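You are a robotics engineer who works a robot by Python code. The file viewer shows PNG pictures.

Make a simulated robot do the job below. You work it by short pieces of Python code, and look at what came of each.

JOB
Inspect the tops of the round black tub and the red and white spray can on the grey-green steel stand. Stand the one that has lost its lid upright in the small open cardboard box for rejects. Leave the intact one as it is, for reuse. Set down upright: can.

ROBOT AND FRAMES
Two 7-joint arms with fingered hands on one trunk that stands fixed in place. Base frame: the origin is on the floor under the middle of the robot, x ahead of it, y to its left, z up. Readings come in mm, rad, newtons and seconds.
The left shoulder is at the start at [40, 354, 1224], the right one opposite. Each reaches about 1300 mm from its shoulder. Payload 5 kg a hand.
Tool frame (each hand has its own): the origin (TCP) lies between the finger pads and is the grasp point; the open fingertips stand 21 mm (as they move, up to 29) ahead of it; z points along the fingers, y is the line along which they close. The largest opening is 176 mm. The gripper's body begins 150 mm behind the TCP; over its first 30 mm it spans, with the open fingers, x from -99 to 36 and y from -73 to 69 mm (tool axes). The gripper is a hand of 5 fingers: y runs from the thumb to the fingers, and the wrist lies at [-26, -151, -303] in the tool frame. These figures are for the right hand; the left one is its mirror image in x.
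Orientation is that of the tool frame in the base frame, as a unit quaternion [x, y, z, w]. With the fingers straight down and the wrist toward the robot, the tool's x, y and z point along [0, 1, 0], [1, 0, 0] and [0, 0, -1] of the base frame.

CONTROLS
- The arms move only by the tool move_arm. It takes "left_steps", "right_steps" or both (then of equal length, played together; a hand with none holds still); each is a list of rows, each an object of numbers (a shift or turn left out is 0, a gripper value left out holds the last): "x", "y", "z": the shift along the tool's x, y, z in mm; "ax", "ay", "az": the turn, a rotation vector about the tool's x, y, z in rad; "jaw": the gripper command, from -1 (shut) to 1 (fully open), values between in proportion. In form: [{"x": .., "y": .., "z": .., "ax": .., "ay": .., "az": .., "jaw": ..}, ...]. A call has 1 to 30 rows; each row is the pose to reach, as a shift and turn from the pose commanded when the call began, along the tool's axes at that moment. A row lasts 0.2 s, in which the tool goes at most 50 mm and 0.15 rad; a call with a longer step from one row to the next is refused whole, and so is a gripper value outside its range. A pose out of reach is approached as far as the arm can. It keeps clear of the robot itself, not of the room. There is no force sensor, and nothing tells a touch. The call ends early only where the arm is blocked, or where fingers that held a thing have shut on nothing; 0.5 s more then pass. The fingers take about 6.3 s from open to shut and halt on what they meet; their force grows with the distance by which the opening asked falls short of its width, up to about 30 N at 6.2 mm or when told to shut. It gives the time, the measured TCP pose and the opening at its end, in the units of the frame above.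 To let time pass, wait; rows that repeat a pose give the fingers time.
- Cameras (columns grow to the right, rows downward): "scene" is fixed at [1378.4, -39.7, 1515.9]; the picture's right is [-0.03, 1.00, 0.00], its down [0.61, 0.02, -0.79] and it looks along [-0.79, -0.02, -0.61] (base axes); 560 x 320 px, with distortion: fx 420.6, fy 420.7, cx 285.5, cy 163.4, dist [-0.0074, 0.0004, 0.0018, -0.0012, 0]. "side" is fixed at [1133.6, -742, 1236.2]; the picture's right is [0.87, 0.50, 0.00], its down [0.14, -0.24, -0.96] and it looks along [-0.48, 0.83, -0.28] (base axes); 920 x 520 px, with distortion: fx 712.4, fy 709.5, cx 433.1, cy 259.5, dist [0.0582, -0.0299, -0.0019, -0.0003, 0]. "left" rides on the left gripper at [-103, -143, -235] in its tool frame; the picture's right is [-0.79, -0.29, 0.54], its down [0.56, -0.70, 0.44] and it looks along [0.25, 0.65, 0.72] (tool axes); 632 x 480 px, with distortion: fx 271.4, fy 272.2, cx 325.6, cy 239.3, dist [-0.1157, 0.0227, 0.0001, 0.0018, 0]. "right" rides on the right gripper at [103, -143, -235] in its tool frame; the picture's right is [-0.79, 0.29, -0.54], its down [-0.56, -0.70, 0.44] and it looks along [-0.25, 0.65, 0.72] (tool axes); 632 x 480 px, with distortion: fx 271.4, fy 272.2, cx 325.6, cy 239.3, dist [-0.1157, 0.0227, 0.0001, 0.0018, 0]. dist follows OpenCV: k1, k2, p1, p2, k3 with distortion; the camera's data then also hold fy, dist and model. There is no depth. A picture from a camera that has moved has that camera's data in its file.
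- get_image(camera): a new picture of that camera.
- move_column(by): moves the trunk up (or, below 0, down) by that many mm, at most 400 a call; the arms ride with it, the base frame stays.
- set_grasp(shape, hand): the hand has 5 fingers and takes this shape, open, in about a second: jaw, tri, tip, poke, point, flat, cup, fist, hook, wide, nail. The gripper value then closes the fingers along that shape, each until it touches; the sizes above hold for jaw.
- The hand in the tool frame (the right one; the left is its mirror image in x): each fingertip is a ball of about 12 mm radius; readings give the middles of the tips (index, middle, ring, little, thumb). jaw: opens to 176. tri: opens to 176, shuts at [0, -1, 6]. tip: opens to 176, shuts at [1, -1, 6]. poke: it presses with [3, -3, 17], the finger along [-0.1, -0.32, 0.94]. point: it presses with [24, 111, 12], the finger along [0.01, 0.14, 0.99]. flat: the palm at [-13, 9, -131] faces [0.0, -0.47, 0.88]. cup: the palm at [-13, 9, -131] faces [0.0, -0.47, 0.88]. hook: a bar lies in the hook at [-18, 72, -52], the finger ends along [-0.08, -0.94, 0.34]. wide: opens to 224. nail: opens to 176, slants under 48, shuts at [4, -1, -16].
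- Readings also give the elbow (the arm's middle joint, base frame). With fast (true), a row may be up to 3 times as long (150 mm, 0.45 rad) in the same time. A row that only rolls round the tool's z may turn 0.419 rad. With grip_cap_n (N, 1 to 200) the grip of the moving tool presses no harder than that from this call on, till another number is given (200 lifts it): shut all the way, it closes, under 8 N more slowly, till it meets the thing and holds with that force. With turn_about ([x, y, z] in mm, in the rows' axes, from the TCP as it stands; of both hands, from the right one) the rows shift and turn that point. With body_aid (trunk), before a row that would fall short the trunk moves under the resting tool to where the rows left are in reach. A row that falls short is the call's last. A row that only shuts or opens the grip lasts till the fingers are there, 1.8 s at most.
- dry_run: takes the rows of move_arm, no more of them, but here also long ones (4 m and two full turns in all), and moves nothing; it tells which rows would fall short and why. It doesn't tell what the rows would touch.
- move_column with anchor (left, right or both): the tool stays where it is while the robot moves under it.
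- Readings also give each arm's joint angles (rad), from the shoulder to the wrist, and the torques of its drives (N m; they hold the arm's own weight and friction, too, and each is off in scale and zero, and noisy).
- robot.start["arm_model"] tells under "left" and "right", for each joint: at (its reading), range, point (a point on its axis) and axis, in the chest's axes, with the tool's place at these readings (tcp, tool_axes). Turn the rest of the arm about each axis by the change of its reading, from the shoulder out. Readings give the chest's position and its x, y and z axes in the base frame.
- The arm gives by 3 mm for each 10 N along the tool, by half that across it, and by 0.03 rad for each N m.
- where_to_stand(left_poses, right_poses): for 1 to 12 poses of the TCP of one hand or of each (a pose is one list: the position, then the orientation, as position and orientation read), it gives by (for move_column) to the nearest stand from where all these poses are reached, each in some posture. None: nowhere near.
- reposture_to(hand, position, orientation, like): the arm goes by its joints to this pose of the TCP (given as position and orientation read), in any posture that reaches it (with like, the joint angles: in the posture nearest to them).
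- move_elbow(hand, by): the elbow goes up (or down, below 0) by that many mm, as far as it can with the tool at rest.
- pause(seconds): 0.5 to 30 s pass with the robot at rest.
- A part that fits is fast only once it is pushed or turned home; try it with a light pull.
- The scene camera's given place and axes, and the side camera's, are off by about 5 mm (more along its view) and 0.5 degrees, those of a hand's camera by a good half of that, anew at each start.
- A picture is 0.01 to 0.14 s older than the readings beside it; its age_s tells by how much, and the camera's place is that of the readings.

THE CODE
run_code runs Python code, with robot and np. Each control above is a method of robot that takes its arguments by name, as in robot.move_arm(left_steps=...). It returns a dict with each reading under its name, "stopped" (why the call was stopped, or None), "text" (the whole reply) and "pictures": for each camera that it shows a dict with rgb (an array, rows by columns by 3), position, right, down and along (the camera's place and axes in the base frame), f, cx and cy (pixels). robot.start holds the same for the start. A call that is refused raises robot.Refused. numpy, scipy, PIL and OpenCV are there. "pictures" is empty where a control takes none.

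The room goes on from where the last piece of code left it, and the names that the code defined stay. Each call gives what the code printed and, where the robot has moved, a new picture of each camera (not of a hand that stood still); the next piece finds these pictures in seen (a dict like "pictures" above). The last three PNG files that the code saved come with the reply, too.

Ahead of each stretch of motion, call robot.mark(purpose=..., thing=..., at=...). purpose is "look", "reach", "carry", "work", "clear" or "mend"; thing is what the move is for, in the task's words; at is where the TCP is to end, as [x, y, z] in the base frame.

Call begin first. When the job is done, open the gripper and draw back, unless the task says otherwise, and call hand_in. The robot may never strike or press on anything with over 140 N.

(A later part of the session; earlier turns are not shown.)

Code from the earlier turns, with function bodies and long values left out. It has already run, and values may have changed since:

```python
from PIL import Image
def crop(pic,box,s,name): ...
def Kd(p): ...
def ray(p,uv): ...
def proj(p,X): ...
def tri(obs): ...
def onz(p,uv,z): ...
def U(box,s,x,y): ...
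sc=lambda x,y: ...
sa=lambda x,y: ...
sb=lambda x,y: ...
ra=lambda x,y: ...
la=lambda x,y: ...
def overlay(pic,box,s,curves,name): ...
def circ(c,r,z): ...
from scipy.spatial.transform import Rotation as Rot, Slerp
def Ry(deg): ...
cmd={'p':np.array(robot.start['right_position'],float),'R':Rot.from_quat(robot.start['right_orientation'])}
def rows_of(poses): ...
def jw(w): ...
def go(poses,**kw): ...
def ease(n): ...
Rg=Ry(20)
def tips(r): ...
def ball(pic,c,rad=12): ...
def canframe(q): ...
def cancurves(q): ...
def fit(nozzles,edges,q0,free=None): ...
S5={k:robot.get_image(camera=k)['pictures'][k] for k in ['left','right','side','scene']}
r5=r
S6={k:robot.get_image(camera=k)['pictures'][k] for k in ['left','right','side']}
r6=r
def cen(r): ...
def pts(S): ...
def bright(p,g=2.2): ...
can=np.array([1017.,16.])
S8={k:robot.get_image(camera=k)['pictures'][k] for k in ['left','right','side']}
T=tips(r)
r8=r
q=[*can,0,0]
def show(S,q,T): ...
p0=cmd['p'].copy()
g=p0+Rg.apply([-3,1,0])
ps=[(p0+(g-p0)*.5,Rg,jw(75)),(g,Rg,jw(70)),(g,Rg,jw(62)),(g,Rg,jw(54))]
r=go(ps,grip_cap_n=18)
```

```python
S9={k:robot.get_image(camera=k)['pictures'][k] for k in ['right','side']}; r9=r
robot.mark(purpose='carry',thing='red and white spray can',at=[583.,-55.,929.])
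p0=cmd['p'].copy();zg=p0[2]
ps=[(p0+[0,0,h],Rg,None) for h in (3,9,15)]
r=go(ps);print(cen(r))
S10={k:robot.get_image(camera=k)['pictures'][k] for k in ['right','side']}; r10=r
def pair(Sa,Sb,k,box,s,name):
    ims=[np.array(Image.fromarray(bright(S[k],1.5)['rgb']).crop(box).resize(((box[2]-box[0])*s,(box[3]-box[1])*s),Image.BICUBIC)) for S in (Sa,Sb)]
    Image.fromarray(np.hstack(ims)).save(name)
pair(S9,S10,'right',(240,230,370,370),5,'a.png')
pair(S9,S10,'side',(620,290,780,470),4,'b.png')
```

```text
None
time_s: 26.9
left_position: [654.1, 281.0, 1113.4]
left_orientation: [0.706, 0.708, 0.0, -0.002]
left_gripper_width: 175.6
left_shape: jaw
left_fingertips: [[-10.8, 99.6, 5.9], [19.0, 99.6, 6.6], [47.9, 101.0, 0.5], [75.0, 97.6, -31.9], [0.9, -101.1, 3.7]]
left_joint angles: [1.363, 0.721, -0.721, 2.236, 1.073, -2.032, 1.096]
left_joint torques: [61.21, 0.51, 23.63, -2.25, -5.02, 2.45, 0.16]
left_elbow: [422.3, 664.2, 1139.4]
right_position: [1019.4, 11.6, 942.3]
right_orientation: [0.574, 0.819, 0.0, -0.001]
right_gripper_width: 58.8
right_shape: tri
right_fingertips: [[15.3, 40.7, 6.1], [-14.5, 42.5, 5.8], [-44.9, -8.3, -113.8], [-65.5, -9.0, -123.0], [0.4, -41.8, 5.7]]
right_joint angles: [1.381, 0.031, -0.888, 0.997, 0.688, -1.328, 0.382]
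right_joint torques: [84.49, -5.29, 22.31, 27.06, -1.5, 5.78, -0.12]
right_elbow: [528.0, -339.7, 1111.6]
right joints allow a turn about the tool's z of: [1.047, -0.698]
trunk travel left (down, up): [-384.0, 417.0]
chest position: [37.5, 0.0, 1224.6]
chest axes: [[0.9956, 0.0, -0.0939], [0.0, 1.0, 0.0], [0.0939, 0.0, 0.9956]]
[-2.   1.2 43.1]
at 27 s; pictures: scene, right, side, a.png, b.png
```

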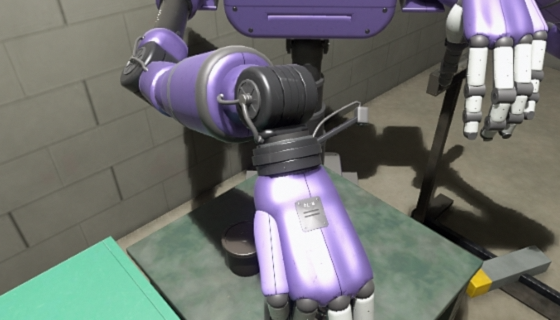

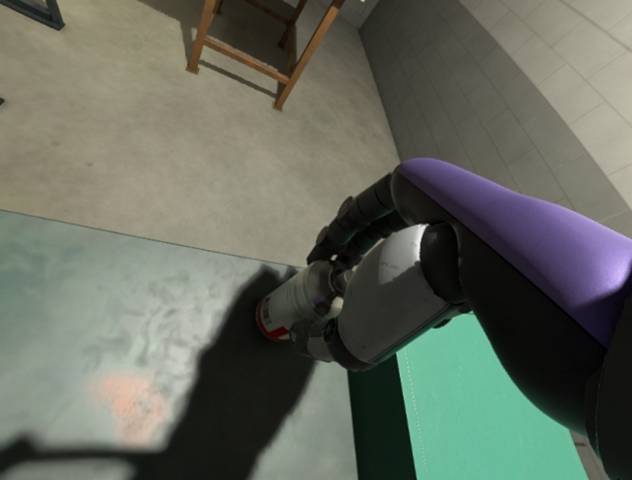

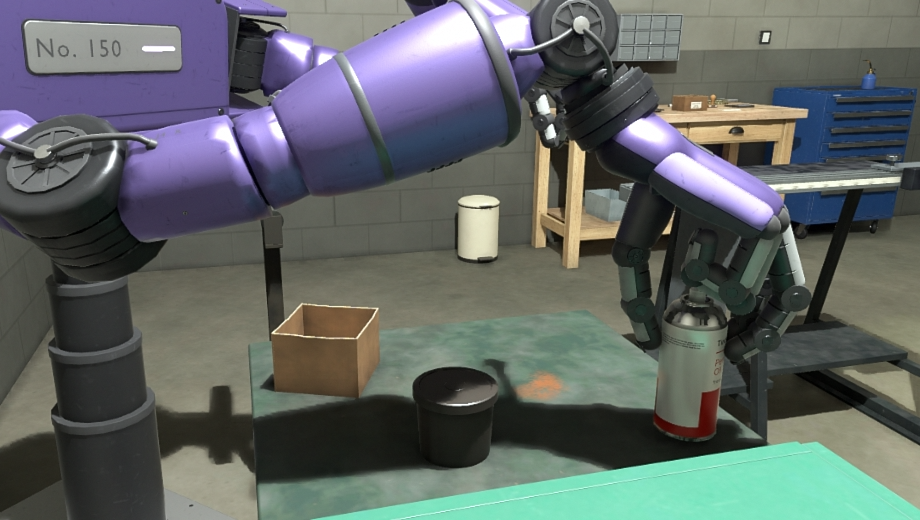

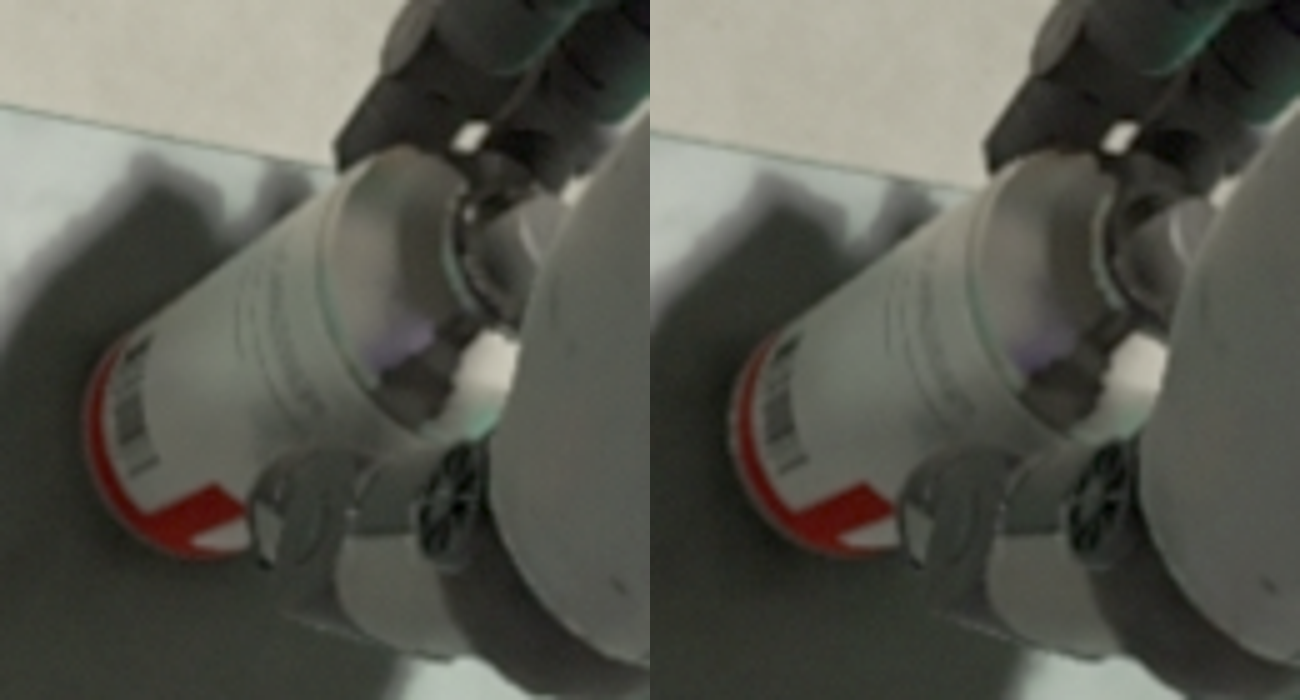

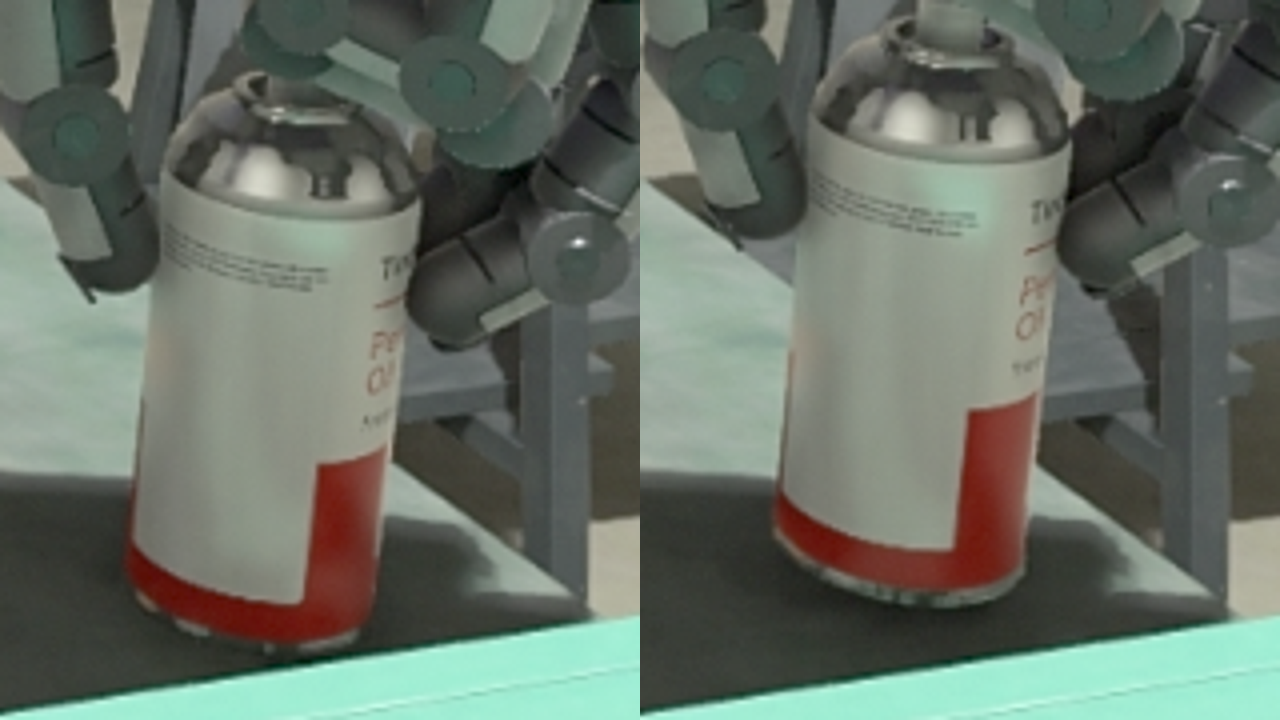

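```python
box=np.array([585.5,-57.]);off=Rg.apply([-1.5,1.2,0])
tgt=np.array([*box,1030.])-off
robot.mark(purpose='carry',thing='red and white spray can',at=[float(tgt[0]),float(tgt[1]),929.])
p0=cmd['p'].copy()
cp=[p0,p0+[-10,0,125],tgt+[150,22,20],tgt]
u=np.linspace(0,1,400)[:,None]
cur=(1-u)**3*cp[0]+3*(1-u)**2*u*cp[1]+3*(1-u)*u**2*cp[2]+u**3*cp[3]
L=np.r_[0,np.cumsum(np.linalg.norm(np.diff(cur,axis=0),axis=1))]
ps=[(np.array([np.interp(s*L[-1],L,cur[:,k]) for k in range(3)]),Rg,None) for s in ease(19)]
print(np.array([p[0] for p in ps]).round())
d=robot.dry_run(right_steps=rows_of(ps));print(d['text'])
if 'every row is in reach' in d['text']:
    r=go(ps);print(cen(r))
```

```text
[[1019.   14.  945.]
 [1017.   13.  956.]
 [1010.   12.  972.]
 [ 996.   10.  990.]
 [ 975.    7. 1007.]
 [ 947.    2. 1020.]
 [ 914.   -3. 1030.]
 [ 879.   -9. 1037.]
 [ 842.  -15. 1041.]
 [ 804.  -21. 1043.]
 [ 767.  -27. 1044.]
 [ 730.  -33. 1043.]
 [ 697.  -39. 1041.]
 [ 666.  -44. 1039.]
 [ 638.  -48. 1036.]
 [ 616.  -51. 1034.]
 [ 599.  -54. 1032.]
 [ 588.  -55. 1031.]
 [ 584.  -56. 1030.]]
every row is in reach
right fingertips at the last pose, as now bent (base frame): [[616.0, -29.0, 1025.0], [628.0, -57.0, 1025.0], [590.0, -101.0, 1145.0], [596.0, -121.0, 1154.0], [543.0, -72.0, 1026.0]]
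None
time_s: 31.2
left_position: [654.3, 281.1, 1113.2]
left_orientation: [0.706, 0.708, 0.0, -0.002]
left_gripper_width: 175.6
left_shape: jaw
left_fingertips: [[-10.8, 99.6, 5.9], [19.0, 99.6, 6.6], [47.9, 101.0, 0.5], [75.0, 97.6, -31.9], [0.9, -101.1, 3.7]]
left_joint angles: [1.36, 0.721, -0.723, 2.236, 1.07, -2.03, 1.096]
left_joint torques: [61.4, 0.91, 25.69, -2.97, -4.76, 2.65, 0.1]
left_elbow: [420.0, 663.5, 1139.2]
right_position: [584.0, -58.1, 1030.5]
right_orientation: [0.573, 0.819, 0.0, 0.0]
right_gripper_width: 58.8
right_shape: tri
right_fingertips: [[15.3, 40.7, 6.1], [-14.5, 42.5, 5.8], [-44.9, -8.3, -113.8], [-65.5, -9.0, -123.0], [0.4, -41.8, 5.7]]
right_joint angles: [1.504, 0.496, -1.14, 2.293, 1.045, -1.78, 1.253]
right_joint torques: [54.26, 0.63, 29.04, 1.6, -4.48, 2.07, -0.12]
right_elbow: [490.3, -563.0, 1174.5]
right joints allow a turn about the tool's z of: [2.443, -4.014]
trunk travel left (down, up): [-384.0, 417.0]
chest position: [37.6, -0.7, 1226.8]
chest axes: [[0.9957, 0.0, -0.093], [0.0, 1.0, 0.0], [0.093, 0.0, 0.9957]]
[-2.   1.2 43.1]
at 31 s; pictures: scene, right, side
```

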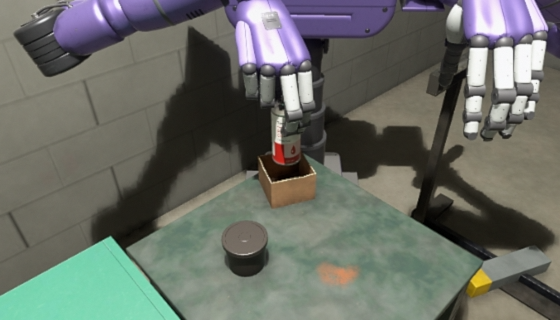

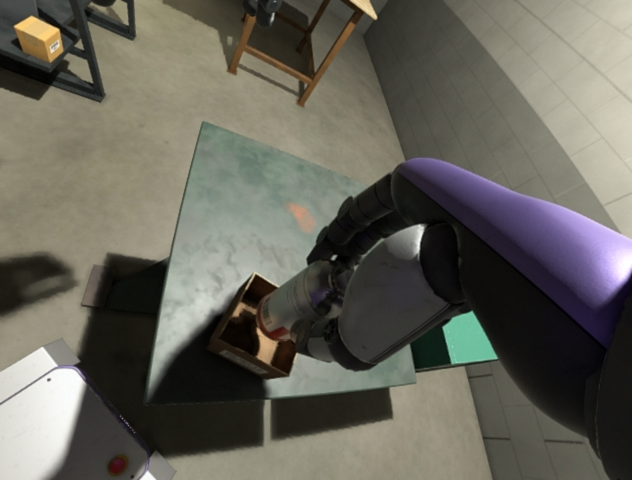

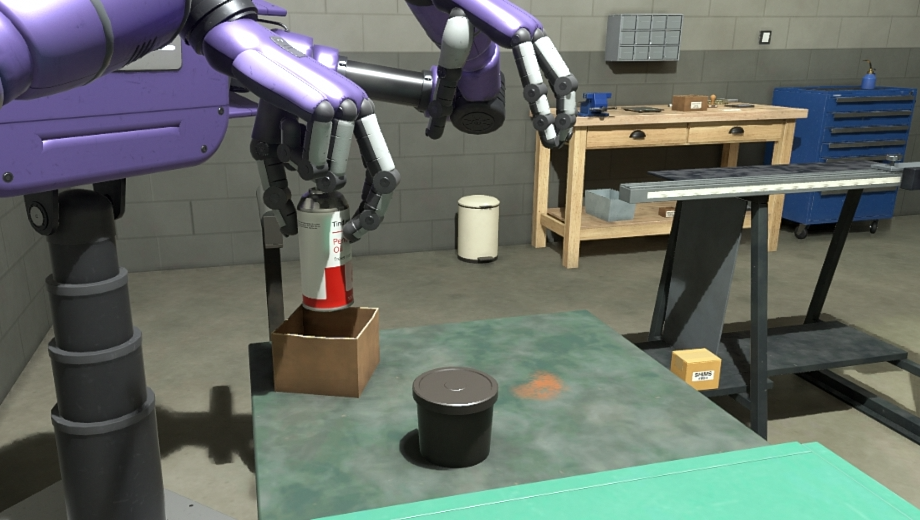

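```python
S11=dict(seen);r11=r
c=np.array(r['right_position'])+off;print(c)
zb=c[2]-105.5
rim=np.array([[556,-129.2,900],[518,-27.7,900],[617.7,11,900],[655.8,-91.2,900],[556,-129.2,900]])
cv=[circ(c,32,zb),circ(c,32,zb+125),circ(c,32,900),rim]
overlay(S11['side'],(250,170,410,410),5,cv,'a.png')
overlay(S11['scene'],(240,90,340,215),8,cv,'b.png')
overlay(bright(S11['right'],1.5),(195,245,355,390),7,cv,'c.png')
# floor: inner far corner (robot side,+y) in the first scene picture
o,v=ray(*sc(595,252));cx=np.array([521.5,-29.5]);t=((cx-o[:2])@v[:2])/(v[:2]@v[:2]);print('floor',o+t*v)
```

```text
[ 585.64066136  -59.09911476 1030.5       ]
floor [521.53620265 -27.04813001 824.95960298]
at 31 s; pictures: a.png, b.png, c.png
```

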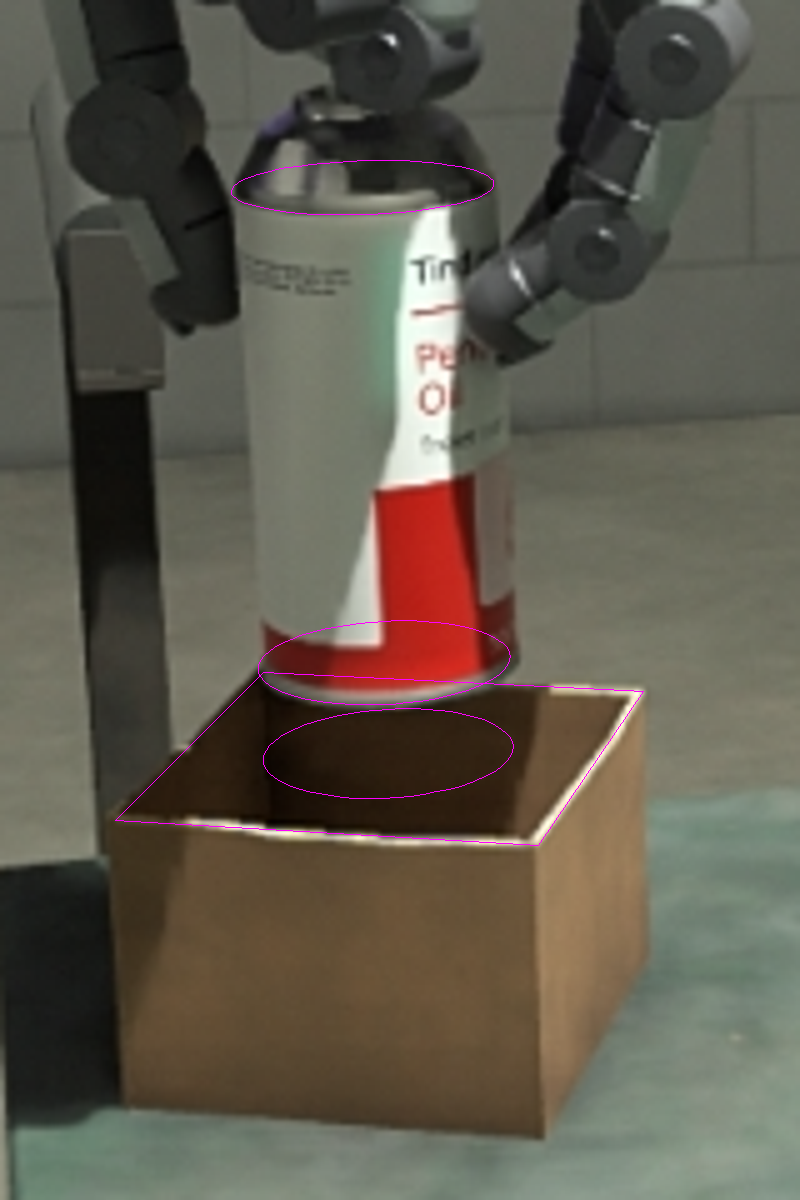

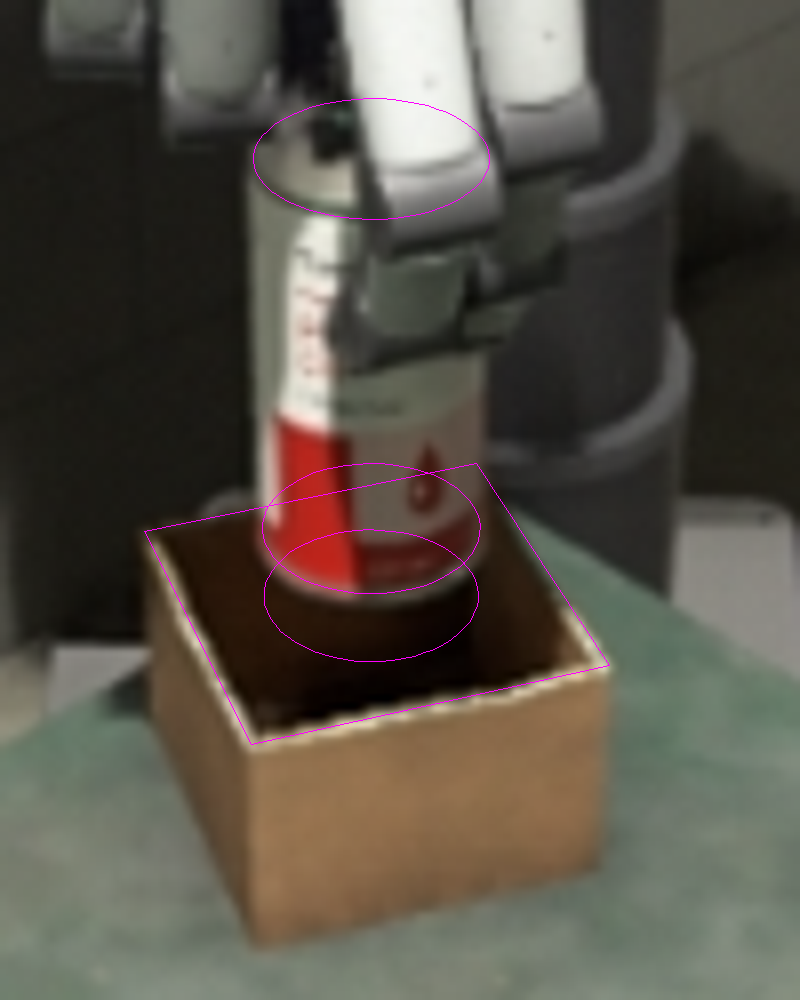

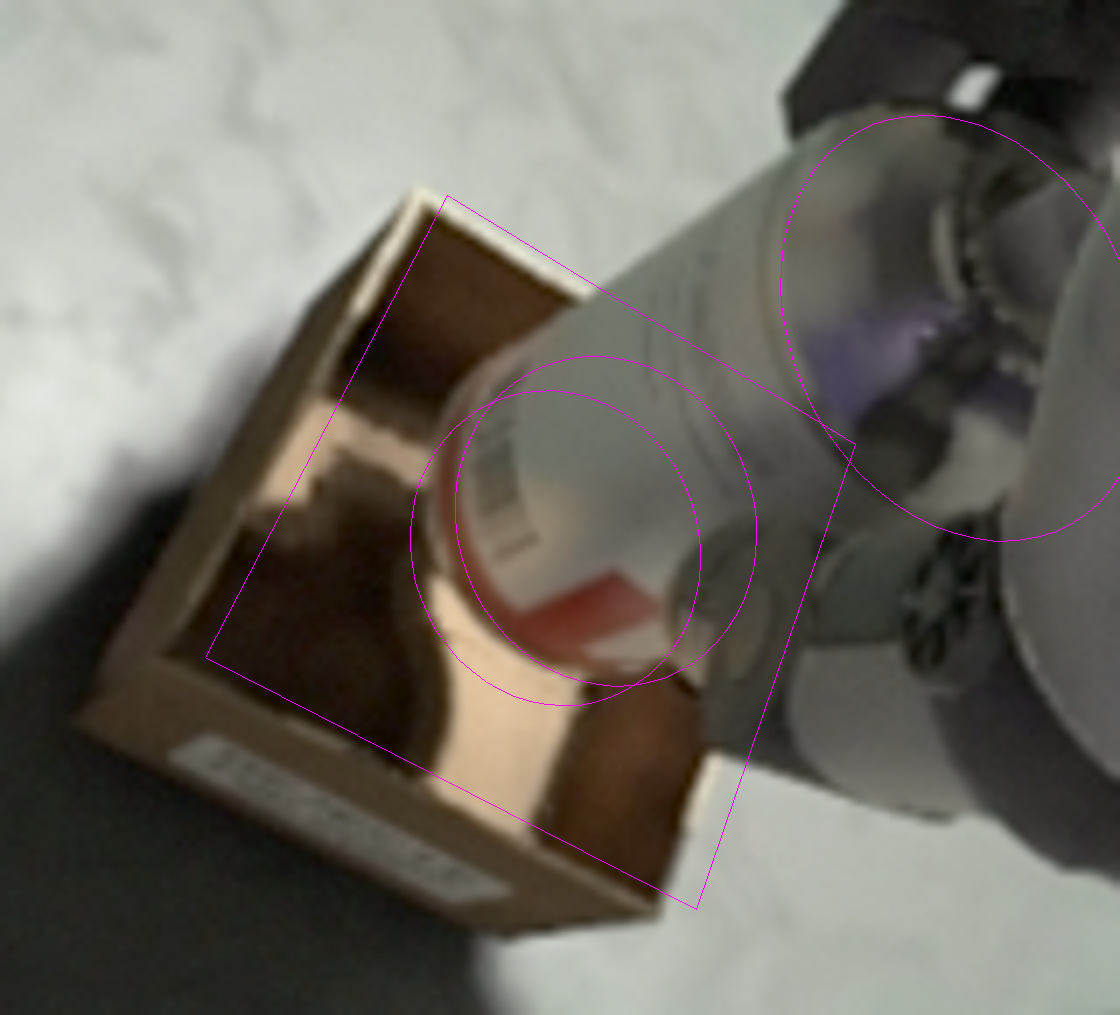

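```python
p0=cmd['p'].copy();g=np.array([p0[0]-0.5,p0[1]-0.5,928.5])
robot.mark(purpose='carry',thing='red and white spray can',at=[float(v) for v in g])
ps=[(p0+(g-p0)*s,Rg,None) for s in (.05,.17,.34,.52,.68,.81,.9,.955,.985,1)]
r=go(ps);print(cen(r))
S12={k:robot.get_image(camera=k)['pictures'][k] for k in ['right','side','scene']}; r12=r
pair(S11,S12,'right',(200,230,370,420),4,'a.png')
pair(S11,S12,'side',(250,200,410,410),4,'b.png')
```

```text
None
time_s: 33.5
left_position: [653.9, 281.1, 1113.4]
left_orientation: [0.706, 0.708, 0.0, -0.002]
left_gripper_width: 175.6
left_shape: jaw
left_fingertips: [[-10.8, 99.6, 5.9], [19.0, 99.6, 6.6], [47.9, 101.0, 0.5], [75.0, 97.6, -31.9], [0.9, -101.1, 3.7]]
left_joint angles: [1.363, 0.721, -0.723, 2.234, 1.072, -2.032, 1.094]
left_joint torques: [60.15, 0.36, 26.3, -1.18, -4.87, 2.6, 0.21]
left_elbow: [421.7, 664.2, 1142.2]
right_position: [581.6, -56.9, 929.3]
right_orientation: [0.574, 0.819, -0.002, -0.001]
right_gripper_width: 59.1
right_shape: tri
right_fingertips: [[15.3, 40.7, 6.1], [-14.5, 42.5, 5.8], [-44.9, -8.3, -113.8], [-65.5, -9.0, -123.0], [0.4, -41.8, 5.7]]
right_joint angles: [1.375, 0.531, -1.26, 2.325, 0.857, -1.695, 1.262]
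right_joint torques: [51.35, 0.94, 26.61, 6.22, -4.07, 1.41, -0.13]
right_elbow: [474.0, -571.5, 1111.5]
right joints allow a turn about the tool's z of: [2.269, -4.189]
trunk travel left (down, up): [-384.0, 417.0]
chest position: [37.3, 0.3, 1225.3]
chest axes: [[0.9956, 0.0, -0.0933], [0.0, 1.0, -0.0001], [0.0933, 0.0001, 0.9956]]
[-2.   1.2 43.1]
at 33 s; pictures: scene, right, side, a.png, b.png
```

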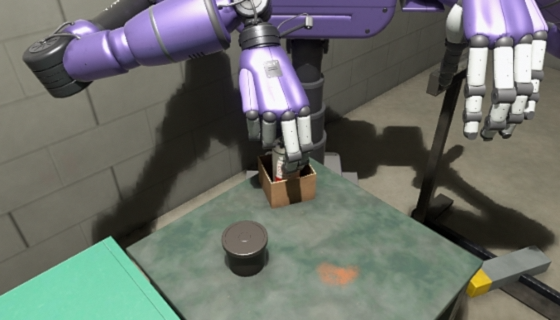

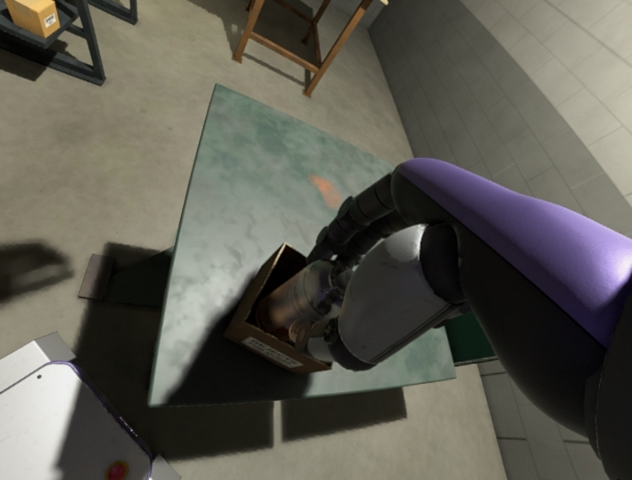

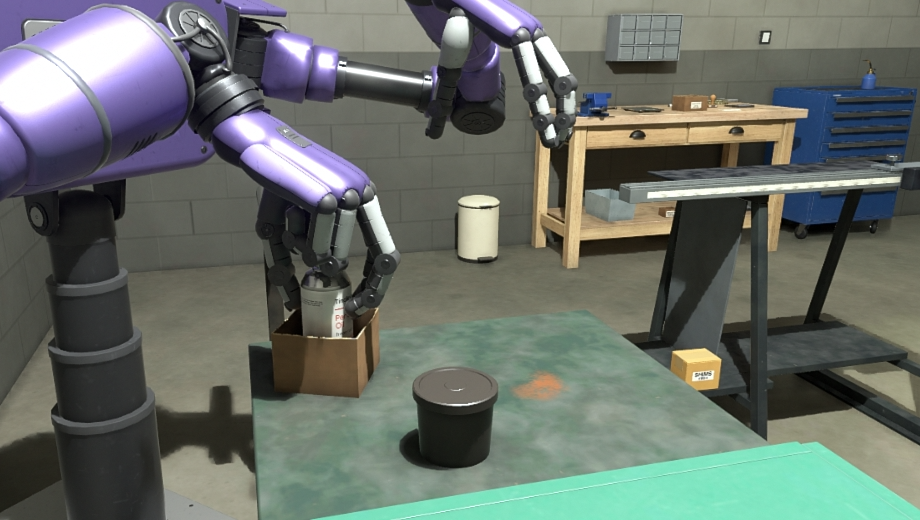

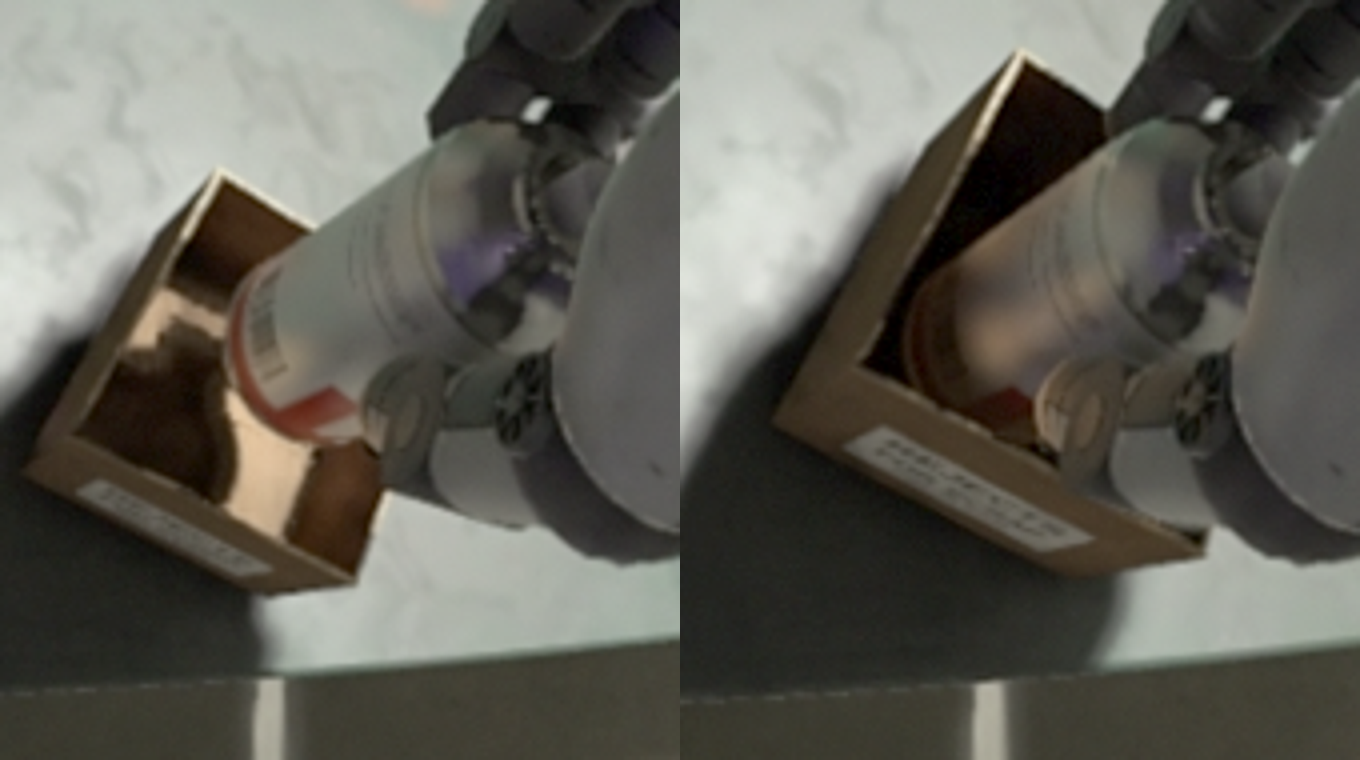

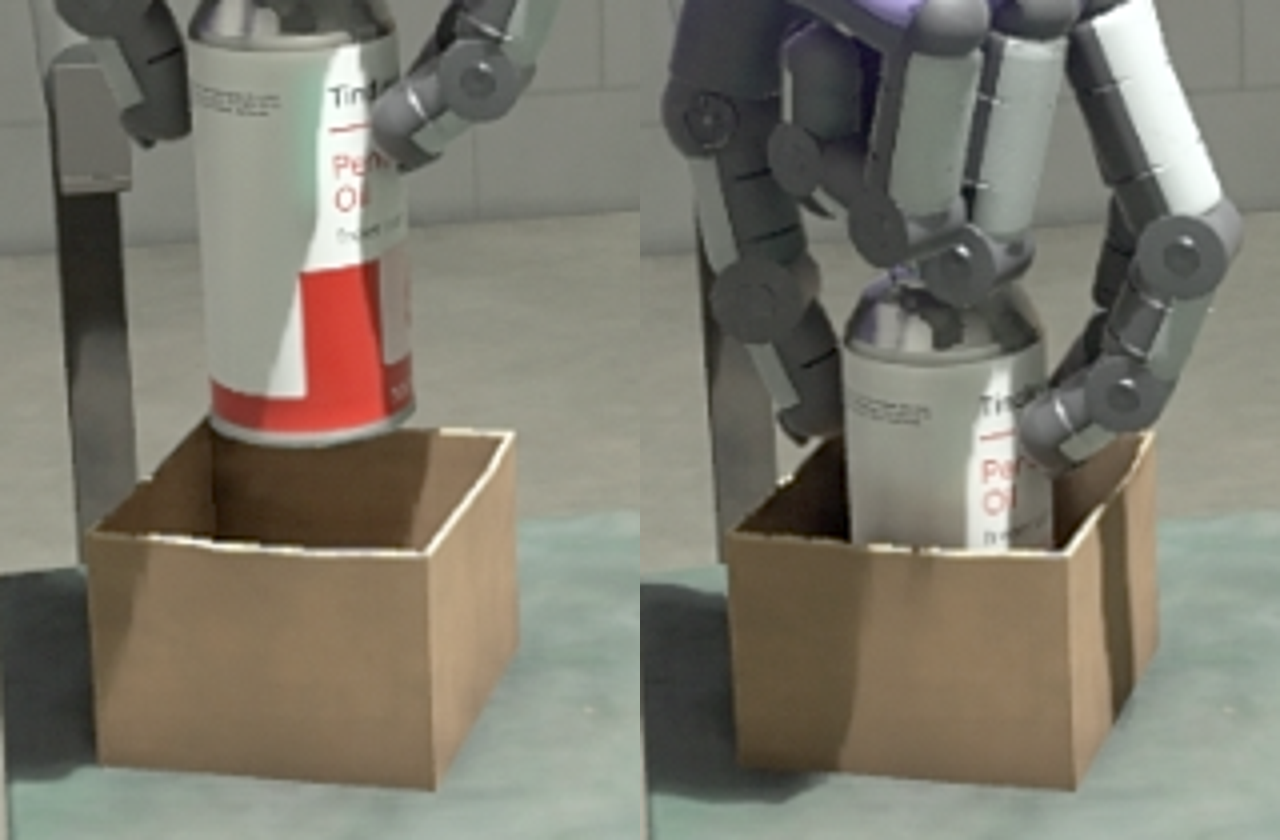

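```python
p0=cmd['p'].copy()+[0,0,-0.7];e=p0+[10,-40,150]
robot.mark(purpose='clear',thing='red and white spray can',at=[float(v) for v in e])
ps=[(p0,Rg,jw(66)),(p0,Rg,jw(88))]
for dp,w in [((0,0,8),100),((0,0,26),115),((0,0,52),130),((0,-2,82),150),((3,-11,110),176),((6,-24,132),176),((9,-35,145),176),((10,-40,150),176)]:
    ps.append((p0+dp,Rg,jw(w)))
d=robot.dry_run(right_steps=rows_of(ps));print(d['text'])
if 'every row is in reach' in d['text']:
    r=go(ps)
    S13={k:robot.get_image(camera=k)['pictures'][k] for k in ['right','side','scene','left']}
    c=(584.5,-58);cv=[circ(c,32,900),circ(c,32,949),circ(c,8,983)]
    overlay(S13['side'],(250,240,410,410),5,cv,'a.png')
    overlay(S13['scene'],(240,110,340,215),8,cv,'b.png')
    crop(bright(S13['right'],1.4),(170,220,340,390),5,'c.png')
```

```text
every row is in reach
right fingertips at the last pose, as now bent (base frame): [[626.0, -70.0, 1072.0], [637.0, -98.0, 1073.0], [600.0, -142.0, 1192.0], [606.0, -162.0, 1202.0], [553.0, -112.0, 1073.0]]
None
time_s: 36.9
left_position: [654.0, 281.1, 1113.4]
left_orientation: [0.706, 0.708, 0.0, -0.002]
left_gripper_width: 175.6
left_shape: jaw
left_fingertips: [[-10.8, 99.6, 5.9], [19.0, 99.6, 6.6], [47.9, 101.0, 0.5], [75.0, 97.6, -31.9], [0.9, -101.1, 3.7]]
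left_joint angles: [1.36, 0.721, -0.723, 2.236, 1.07, -2.03, 1.094]
left_joint torques: [62.43, 1.02, 25.93, -1.83, -4.77, 2.53, 0.07]
left_elbow: [420.4, 665.2, 1141.7]
right_position: [591.3, -99.4, 1079.1]
right_orientation: [0.574, 0.819, -0.001, 0.0]
right_gripper_width: 170.1
right_shape: tri
right_fingertips: [[16.3, 99.4, 6.1], [-15.2, 101.3, 6.0], [-42.9, -11.9, -97.0], [-62.8, -13.6, -107.9], [0.4, -101.9, 3.4]]
right_joint angles: [1.545, 0.565, -1.049, 2.285, 1.152, -1.792, 1.183]
right_joint torques: [53.51, -0.66, 27.32, -1.24, -4.34, 2.31, -0.07]
right_elbow: [478.9, -592.8, 1196.8]
right joints allow a turn about the tool's z of: [2.618, -4.014]
trunk travel left (down, up): [-384.0, 417.0]
chest position: [37.5, -0.9, 1225.9]
chest axes: [[0.9957, 0.0, -0.0927], [0.0, 1.0, 0.0], [0.0927, 0.0, 0.9957]]
at 37 s; pictures: scene, right, side, a.png, b.png, c.png
```

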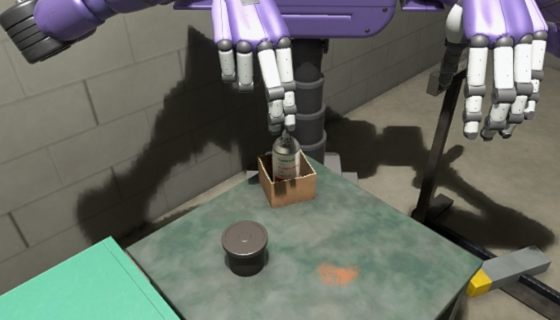

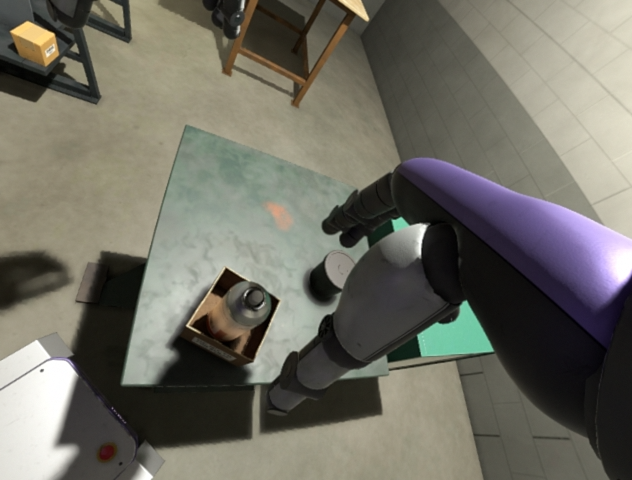

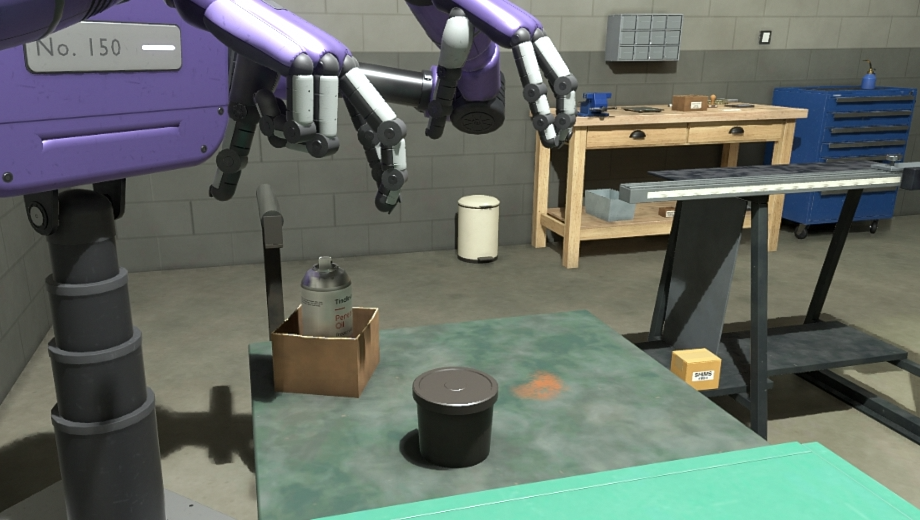

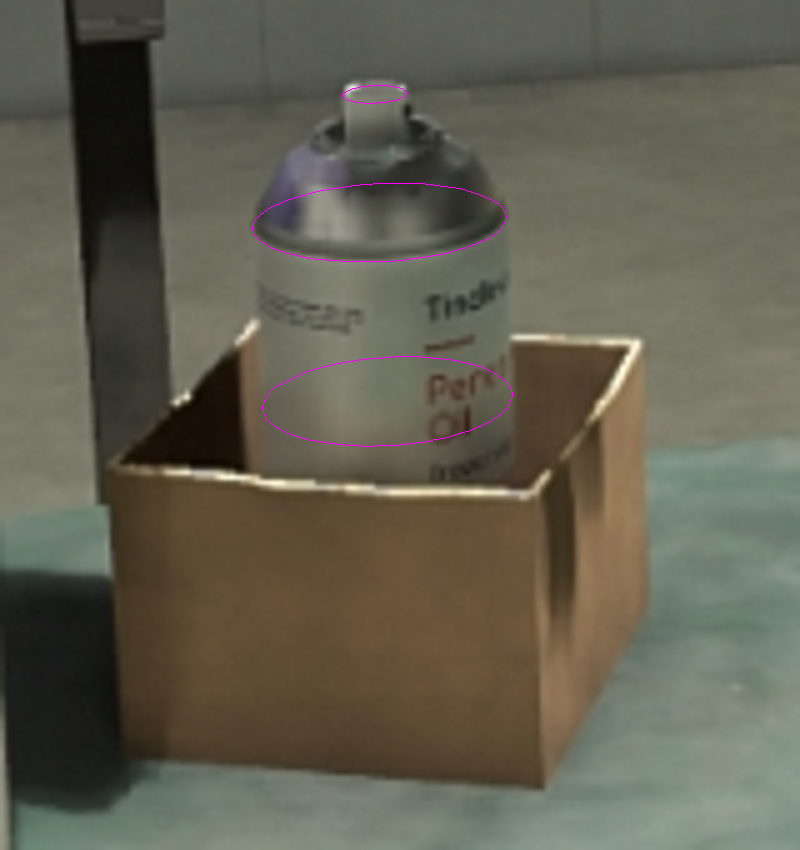

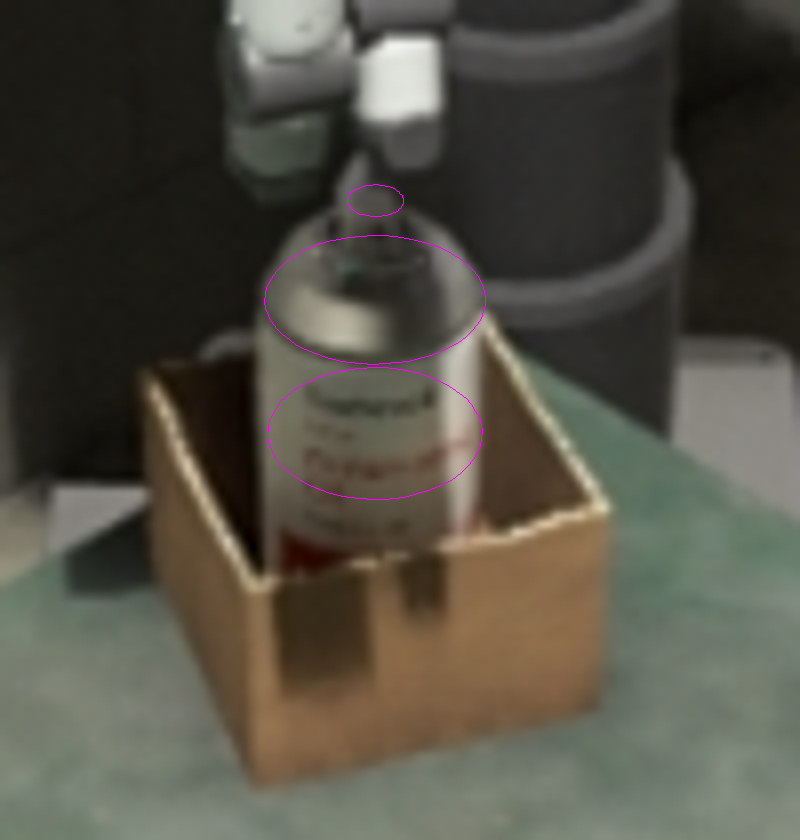

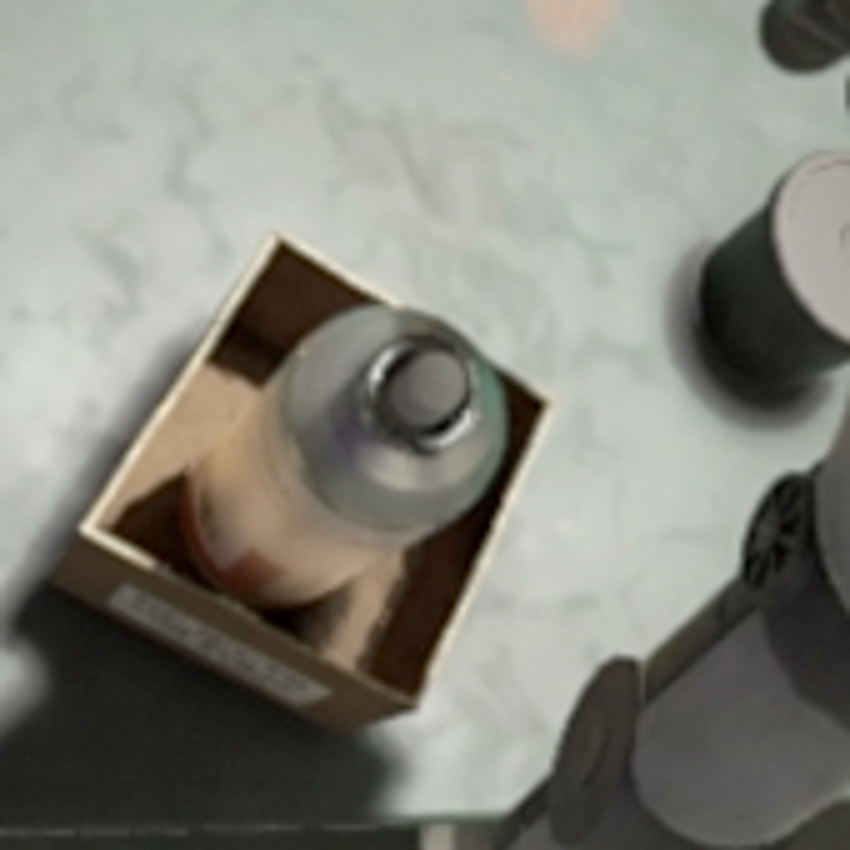

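Request:
hand_in()

```text
Handed in.
```

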